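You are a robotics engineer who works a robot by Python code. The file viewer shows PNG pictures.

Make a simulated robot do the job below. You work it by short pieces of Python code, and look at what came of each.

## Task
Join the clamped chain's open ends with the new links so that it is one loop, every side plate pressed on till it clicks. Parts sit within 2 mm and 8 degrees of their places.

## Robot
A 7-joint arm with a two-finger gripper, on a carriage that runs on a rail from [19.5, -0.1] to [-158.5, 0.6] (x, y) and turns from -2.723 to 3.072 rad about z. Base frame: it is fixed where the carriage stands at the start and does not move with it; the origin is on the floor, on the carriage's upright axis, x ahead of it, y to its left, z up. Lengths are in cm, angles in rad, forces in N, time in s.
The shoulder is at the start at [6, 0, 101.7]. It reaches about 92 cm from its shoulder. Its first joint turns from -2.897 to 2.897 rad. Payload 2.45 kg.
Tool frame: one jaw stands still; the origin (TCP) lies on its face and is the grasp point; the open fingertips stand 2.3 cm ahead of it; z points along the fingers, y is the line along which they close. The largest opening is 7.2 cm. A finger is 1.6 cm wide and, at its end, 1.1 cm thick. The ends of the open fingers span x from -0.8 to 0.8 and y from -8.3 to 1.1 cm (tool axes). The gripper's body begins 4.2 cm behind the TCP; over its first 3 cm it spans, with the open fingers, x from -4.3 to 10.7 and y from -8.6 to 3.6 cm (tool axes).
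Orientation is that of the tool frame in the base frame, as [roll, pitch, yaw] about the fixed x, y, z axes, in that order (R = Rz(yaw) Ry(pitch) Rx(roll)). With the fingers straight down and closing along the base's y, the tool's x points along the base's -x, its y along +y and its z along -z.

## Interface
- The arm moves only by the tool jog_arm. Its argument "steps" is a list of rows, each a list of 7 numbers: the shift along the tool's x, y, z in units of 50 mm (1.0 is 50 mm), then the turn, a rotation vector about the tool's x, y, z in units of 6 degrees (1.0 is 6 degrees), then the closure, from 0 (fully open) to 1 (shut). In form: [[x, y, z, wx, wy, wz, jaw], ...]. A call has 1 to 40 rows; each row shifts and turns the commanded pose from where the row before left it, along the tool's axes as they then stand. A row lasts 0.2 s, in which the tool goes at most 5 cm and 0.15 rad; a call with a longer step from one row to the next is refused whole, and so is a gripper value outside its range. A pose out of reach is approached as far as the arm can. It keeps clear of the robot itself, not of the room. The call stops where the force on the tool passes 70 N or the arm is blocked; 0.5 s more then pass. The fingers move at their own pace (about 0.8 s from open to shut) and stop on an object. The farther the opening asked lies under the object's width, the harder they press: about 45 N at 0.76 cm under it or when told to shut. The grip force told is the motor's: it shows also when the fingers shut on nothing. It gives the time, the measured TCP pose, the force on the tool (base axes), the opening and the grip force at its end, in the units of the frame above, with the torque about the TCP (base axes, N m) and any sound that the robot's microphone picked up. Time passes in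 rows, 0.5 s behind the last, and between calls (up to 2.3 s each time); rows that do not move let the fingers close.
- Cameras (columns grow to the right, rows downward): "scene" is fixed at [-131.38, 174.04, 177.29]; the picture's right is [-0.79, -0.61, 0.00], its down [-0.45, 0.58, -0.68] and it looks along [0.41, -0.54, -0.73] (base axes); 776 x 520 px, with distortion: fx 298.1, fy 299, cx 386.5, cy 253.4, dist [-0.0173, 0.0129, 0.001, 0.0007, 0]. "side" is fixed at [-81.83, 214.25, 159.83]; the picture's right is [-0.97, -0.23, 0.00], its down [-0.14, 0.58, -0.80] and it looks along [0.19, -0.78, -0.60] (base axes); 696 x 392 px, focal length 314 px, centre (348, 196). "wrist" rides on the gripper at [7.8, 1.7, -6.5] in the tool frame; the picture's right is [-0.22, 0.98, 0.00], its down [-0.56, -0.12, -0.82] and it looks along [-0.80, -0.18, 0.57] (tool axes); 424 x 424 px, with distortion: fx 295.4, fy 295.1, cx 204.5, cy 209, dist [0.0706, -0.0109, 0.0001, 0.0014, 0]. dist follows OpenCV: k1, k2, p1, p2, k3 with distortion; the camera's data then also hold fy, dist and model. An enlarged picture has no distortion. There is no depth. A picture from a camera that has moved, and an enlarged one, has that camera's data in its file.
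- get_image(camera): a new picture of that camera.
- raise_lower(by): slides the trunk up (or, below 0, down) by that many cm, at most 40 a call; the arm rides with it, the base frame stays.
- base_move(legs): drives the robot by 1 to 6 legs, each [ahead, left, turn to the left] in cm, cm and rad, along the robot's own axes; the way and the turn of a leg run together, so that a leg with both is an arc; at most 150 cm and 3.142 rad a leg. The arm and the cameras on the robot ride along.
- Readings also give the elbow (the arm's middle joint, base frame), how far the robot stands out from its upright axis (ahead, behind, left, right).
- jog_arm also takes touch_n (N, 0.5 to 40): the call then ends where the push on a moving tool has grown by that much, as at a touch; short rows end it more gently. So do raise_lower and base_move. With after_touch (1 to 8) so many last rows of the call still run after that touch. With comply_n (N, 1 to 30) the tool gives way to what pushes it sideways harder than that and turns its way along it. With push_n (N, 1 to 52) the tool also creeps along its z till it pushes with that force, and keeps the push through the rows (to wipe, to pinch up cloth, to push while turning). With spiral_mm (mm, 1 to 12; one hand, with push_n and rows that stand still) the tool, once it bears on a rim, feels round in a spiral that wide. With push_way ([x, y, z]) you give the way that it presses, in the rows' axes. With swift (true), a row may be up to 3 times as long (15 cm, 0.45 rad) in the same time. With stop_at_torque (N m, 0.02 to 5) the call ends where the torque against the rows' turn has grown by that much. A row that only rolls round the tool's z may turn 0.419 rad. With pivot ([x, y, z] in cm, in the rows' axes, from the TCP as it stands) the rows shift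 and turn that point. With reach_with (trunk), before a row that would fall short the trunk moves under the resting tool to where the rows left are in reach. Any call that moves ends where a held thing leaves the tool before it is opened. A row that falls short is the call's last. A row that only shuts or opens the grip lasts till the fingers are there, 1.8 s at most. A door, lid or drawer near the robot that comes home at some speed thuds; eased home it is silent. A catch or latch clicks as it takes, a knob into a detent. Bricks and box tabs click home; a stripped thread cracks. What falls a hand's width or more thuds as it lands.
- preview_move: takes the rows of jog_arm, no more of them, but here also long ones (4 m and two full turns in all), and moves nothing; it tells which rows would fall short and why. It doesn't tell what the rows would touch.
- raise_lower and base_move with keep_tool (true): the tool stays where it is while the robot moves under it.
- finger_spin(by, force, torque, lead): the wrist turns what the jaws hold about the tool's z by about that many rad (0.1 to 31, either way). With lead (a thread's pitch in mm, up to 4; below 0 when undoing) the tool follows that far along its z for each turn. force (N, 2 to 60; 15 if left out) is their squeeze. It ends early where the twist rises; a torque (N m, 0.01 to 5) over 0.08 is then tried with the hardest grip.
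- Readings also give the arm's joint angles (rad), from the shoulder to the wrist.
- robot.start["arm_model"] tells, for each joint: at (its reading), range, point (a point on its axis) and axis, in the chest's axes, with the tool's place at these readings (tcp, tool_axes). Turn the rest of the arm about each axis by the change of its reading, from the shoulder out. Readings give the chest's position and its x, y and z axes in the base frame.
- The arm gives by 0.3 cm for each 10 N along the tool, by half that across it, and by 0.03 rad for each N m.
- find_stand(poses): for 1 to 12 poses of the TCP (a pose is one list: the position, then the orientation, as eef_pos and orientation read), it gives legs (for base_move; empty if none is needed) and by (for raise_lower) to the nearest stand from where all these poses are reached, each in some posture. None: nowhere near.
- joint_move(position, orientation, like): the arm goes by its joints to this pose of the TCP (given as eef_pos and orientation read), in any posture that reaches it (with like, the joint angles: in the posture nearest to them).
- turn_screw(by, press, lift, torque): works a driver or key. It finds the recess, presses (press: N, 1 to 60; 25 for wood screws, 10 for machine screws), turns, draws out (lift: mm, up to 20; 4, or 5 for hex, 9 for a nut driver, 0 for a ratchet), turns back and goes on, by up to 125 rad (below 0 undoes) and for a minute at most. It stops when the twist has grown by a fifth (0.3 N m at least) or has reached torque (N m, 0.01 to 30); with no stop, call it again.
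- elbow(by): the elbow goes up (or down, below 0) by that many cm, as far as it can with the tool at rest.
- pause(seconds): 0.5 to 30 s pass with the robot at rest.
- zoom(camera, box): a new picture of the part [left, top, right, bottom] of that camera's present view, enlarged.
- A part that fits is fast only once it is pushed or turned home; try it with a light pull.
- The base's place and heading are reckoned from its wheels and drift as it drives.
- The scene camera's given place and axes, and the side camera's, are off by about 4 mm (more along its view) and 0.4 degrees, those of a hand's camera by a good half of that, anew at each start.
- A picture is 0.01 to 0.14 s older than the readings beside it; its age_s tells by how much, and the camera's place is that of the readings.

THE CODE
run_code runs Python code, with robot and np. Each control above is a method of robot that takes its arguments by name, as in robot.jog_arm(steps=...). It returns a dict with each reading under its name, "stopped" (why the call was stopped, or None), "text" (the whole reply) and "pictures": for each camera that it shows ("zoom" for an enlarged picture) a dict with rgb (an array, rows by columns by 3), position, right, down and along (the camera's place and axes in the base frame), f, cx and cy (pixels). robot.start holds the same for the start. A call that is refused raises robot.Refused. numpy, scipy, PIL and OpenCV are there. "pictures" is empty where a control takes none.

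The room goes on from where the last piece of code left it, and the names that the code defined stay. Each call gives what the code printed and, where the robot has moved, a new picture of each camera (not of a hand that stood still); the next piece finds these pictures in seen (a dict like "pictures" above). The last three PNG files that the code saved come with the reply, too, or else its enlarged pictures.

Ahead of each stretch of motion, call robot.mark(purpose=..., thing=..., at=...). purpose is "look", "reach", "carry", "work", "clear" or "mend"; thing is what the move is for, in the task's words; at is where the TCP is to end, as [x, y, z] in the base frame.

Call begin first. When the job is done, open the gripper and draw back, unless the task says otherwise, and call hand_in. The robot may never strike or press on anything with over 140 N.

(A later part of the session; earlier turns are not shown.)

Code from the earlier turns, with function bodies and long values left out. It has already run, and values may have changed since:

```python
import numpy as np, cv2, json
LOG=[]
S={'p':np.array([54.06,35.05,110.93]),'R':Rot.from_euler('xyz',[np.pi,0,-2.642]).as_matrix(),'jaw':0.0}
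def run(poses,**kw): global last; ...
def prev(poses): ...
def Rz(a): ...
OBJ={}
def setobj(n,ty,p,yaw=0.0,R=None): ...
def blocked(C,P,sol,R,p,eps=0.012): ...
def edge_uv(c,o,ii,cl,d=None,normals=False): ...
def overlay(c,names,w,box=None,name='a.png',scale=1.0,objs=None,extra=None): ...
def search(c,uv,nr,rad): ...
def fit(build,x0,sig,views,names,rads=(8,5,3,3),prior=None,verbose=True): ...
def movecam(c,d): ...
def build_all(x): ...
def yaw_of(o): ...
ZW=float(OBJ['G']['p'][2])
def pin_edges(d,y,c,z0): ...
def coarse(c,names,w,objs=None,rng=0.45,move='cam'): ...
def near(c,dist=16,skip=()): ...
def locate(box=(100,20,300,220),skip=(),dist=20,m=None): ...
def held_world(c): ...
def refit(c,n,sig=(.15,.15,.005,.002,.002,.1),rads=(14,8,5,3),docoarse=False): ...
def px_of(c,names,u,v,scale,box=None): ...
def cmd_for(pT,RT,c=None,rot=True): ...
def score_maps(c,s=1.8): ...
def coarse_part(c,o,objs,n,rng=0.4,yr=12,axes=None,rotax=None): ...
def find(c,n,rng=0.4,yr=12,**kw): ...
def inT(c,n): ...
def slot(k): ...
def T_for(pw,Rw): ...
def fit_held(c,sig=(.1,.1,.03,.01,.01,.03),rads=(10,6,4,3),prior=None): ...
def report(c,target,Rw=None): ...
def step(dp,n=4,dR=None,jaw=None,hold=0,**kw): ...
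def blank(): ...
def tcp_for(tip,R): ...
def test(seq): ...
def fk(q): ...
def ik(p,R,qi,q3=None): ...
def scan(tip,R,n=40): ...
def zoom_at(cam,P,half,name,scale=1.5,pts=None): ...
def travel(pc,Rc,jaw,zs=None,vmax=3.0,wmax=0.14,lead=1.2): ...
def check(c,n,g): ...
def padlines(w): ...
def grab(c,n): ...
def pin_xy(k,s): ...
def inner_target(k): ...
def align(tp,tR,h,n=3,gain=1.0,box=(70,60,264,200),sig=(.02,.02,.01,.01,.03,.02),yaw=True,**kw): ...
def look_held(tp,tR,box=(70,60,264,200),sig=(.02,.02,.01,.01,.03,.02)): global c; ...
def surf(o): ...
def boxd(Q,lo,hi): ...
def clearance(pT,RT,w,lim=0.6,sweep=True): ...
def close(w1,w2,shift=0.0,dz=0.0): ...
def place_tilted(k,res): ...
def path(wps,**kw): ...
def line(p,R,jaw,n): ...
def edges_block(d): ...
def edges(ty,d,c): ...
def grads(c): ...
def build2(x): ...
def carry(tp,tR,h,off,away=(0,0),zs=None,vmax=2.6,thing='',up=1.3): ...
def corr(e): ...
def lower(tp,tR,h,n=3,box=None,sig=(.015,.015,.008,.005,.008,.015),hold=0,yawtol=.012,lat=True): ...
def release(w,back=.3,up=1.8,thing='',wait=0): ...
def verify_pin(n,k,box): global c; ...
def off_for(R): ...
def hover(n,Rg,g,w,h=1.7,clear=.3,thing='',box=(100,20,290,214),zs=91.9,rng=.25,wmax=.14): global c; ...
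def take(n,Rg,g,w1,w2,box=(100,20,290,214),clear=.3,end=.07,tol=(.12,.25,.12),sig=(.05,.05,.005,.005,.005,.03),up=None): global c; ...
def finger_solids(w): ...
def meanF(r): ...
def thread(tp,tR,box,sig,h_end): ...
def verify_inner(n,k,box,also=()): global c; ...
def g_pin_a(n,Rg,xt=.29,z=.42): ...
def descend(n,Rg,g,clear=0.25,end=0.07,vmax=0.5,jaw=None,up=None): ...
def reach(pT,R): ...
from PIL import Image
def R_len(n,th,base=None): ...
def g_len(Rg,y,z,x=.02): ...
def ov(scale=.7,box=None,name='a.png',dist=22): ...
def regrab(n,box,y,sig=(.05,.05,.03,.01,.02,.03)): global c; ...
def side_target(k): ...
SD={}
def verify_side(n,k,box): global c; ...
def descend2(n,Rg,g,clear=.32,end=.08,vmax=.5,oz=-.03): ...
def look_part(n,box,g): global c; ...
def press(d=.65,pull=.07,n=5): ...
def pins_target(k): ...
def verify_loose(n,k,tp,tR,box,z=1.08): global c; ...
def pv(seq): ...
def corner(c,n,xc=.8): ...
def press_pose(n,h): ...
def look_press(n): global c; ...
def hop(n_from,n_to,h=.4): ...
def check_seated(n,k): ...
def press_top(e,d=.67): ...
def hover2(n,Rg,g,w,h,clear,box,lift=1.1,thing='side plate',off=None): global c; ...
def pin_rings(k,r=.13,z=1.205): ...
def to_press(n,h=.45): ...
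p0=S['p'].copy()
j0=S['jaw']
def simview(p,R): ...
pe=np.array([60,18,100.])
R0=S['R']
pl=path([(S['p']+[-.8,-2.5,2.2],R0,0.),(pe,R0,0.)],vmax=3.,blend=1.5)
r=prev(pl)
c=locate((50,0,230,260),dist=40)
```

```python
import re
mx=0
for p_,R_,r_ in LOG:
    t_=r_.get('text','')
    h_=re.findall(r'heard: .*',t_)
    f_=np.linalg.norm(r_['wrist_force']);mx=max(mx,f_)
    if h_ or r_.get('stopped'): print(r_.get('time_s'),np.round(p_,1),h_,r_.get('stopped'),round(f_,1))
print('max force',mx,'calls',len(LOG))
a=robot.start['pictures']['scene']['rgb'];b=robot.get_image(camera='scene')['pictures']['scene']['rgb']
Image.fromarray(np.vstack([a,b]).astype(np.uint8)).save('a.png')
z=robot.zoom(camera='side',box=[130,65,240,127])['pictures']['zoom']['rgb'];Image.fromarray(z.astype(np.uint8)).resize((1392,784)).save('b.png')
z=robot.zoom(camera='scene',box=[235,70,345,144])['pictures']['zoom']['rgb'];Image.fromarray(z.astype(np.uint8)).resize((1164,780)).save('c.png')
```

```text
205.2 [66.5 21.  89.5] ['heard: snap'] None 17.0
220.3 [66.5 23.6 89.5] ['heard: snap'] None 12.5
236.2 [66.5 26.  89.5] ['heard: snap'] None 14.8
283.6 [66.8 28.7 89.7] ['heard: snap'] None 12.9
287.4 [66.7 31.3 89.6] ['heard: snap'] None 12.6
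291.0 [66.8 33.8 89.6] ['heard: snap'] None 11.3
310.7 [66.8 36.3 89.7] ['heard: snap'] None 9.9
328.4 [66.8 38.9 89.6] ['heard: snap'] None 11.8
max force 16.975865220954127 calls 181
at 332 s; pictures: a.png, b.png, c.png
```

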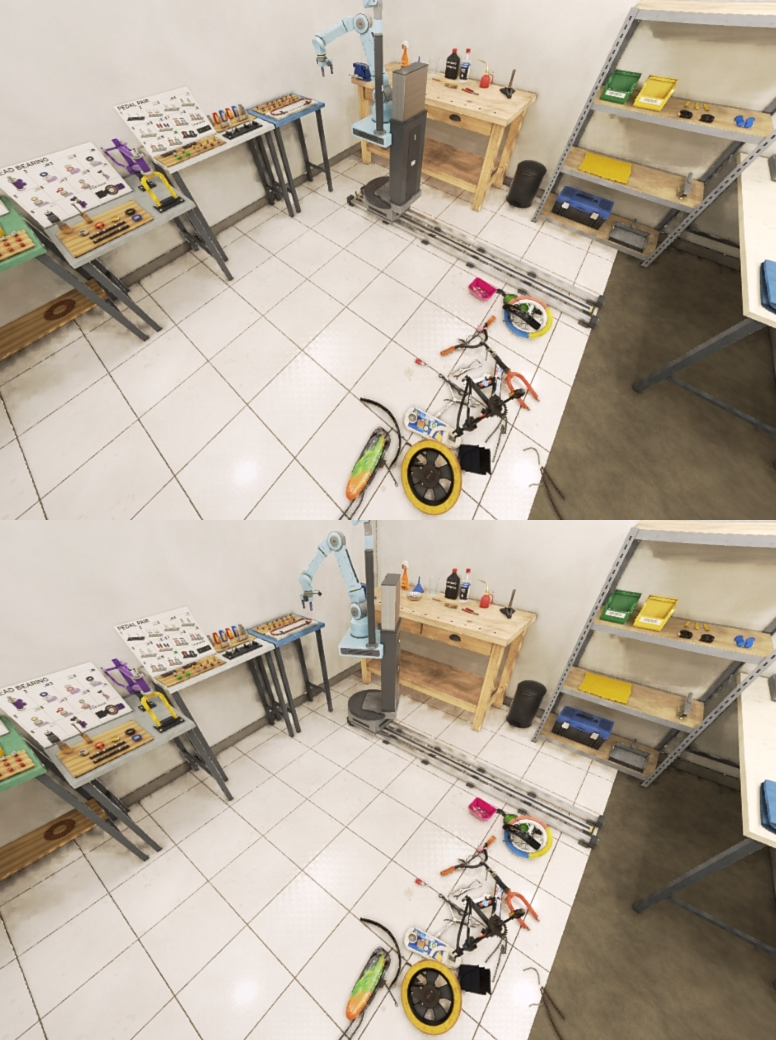

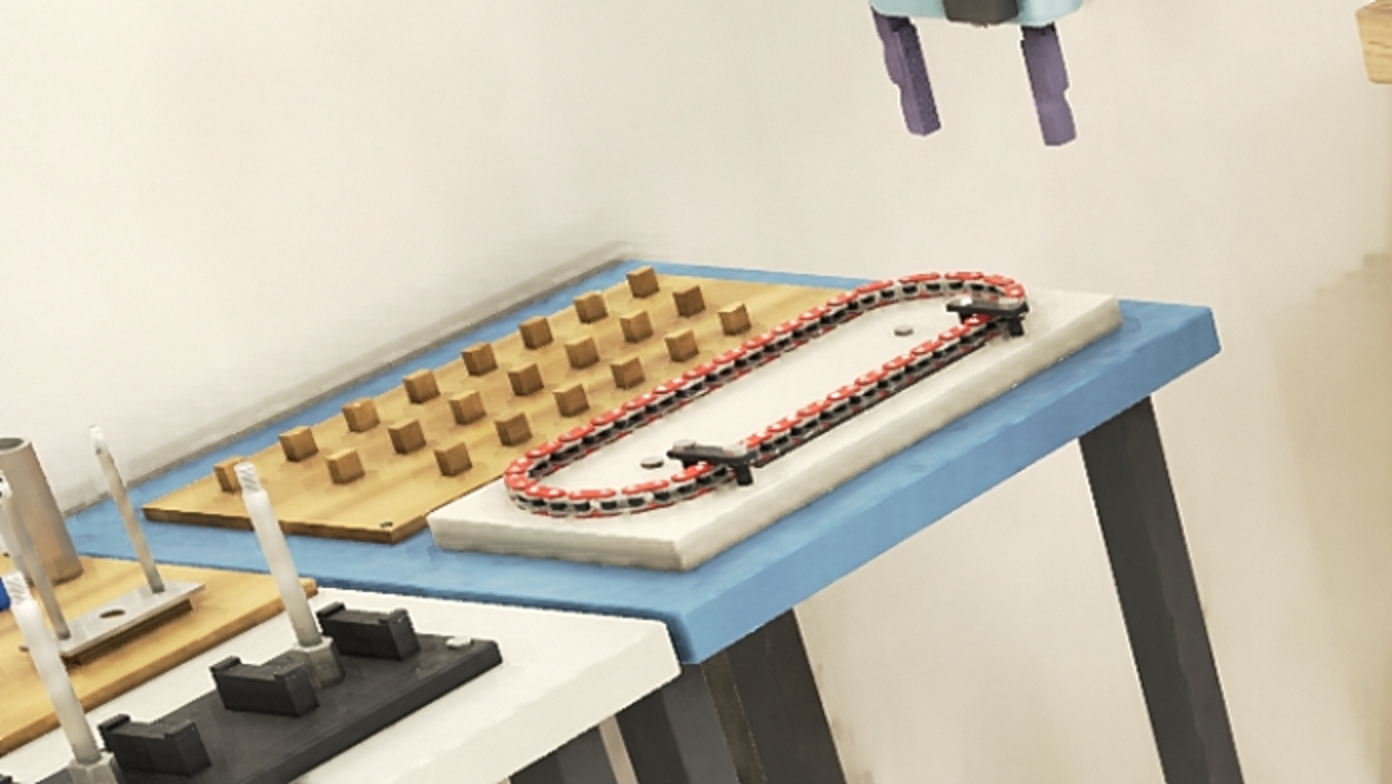

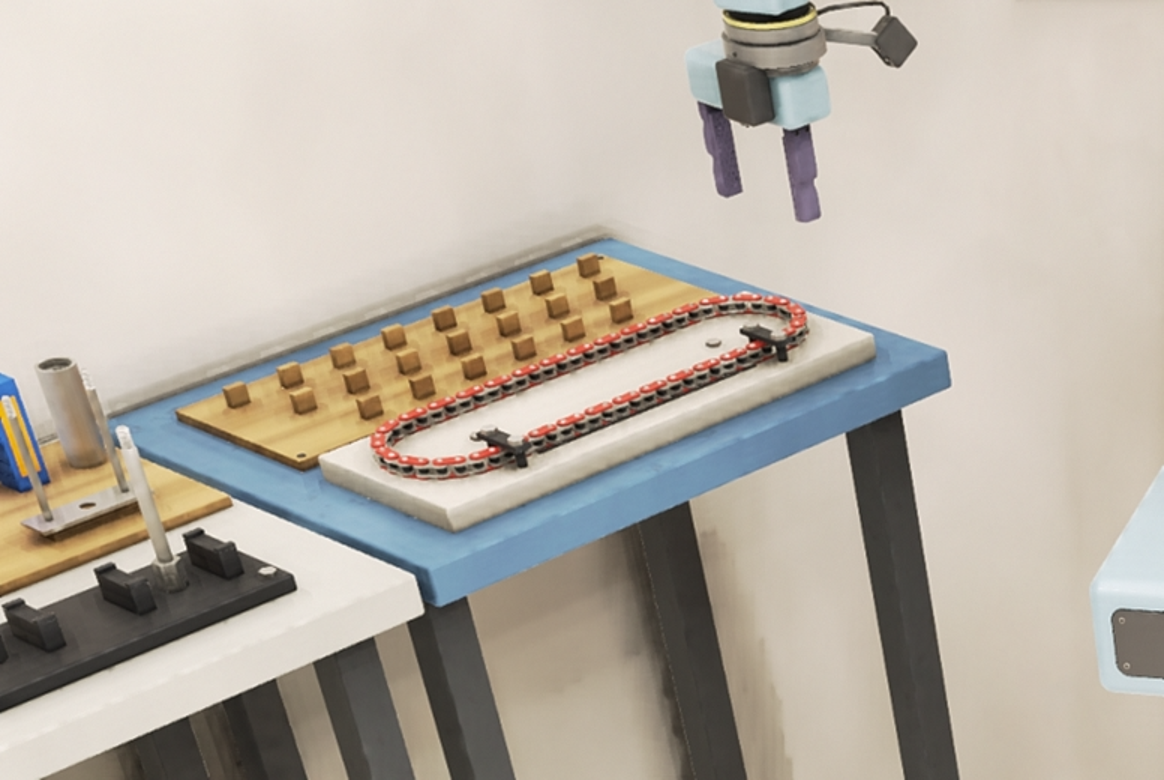

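Request:
hand_in()

```text
Handed in.
```

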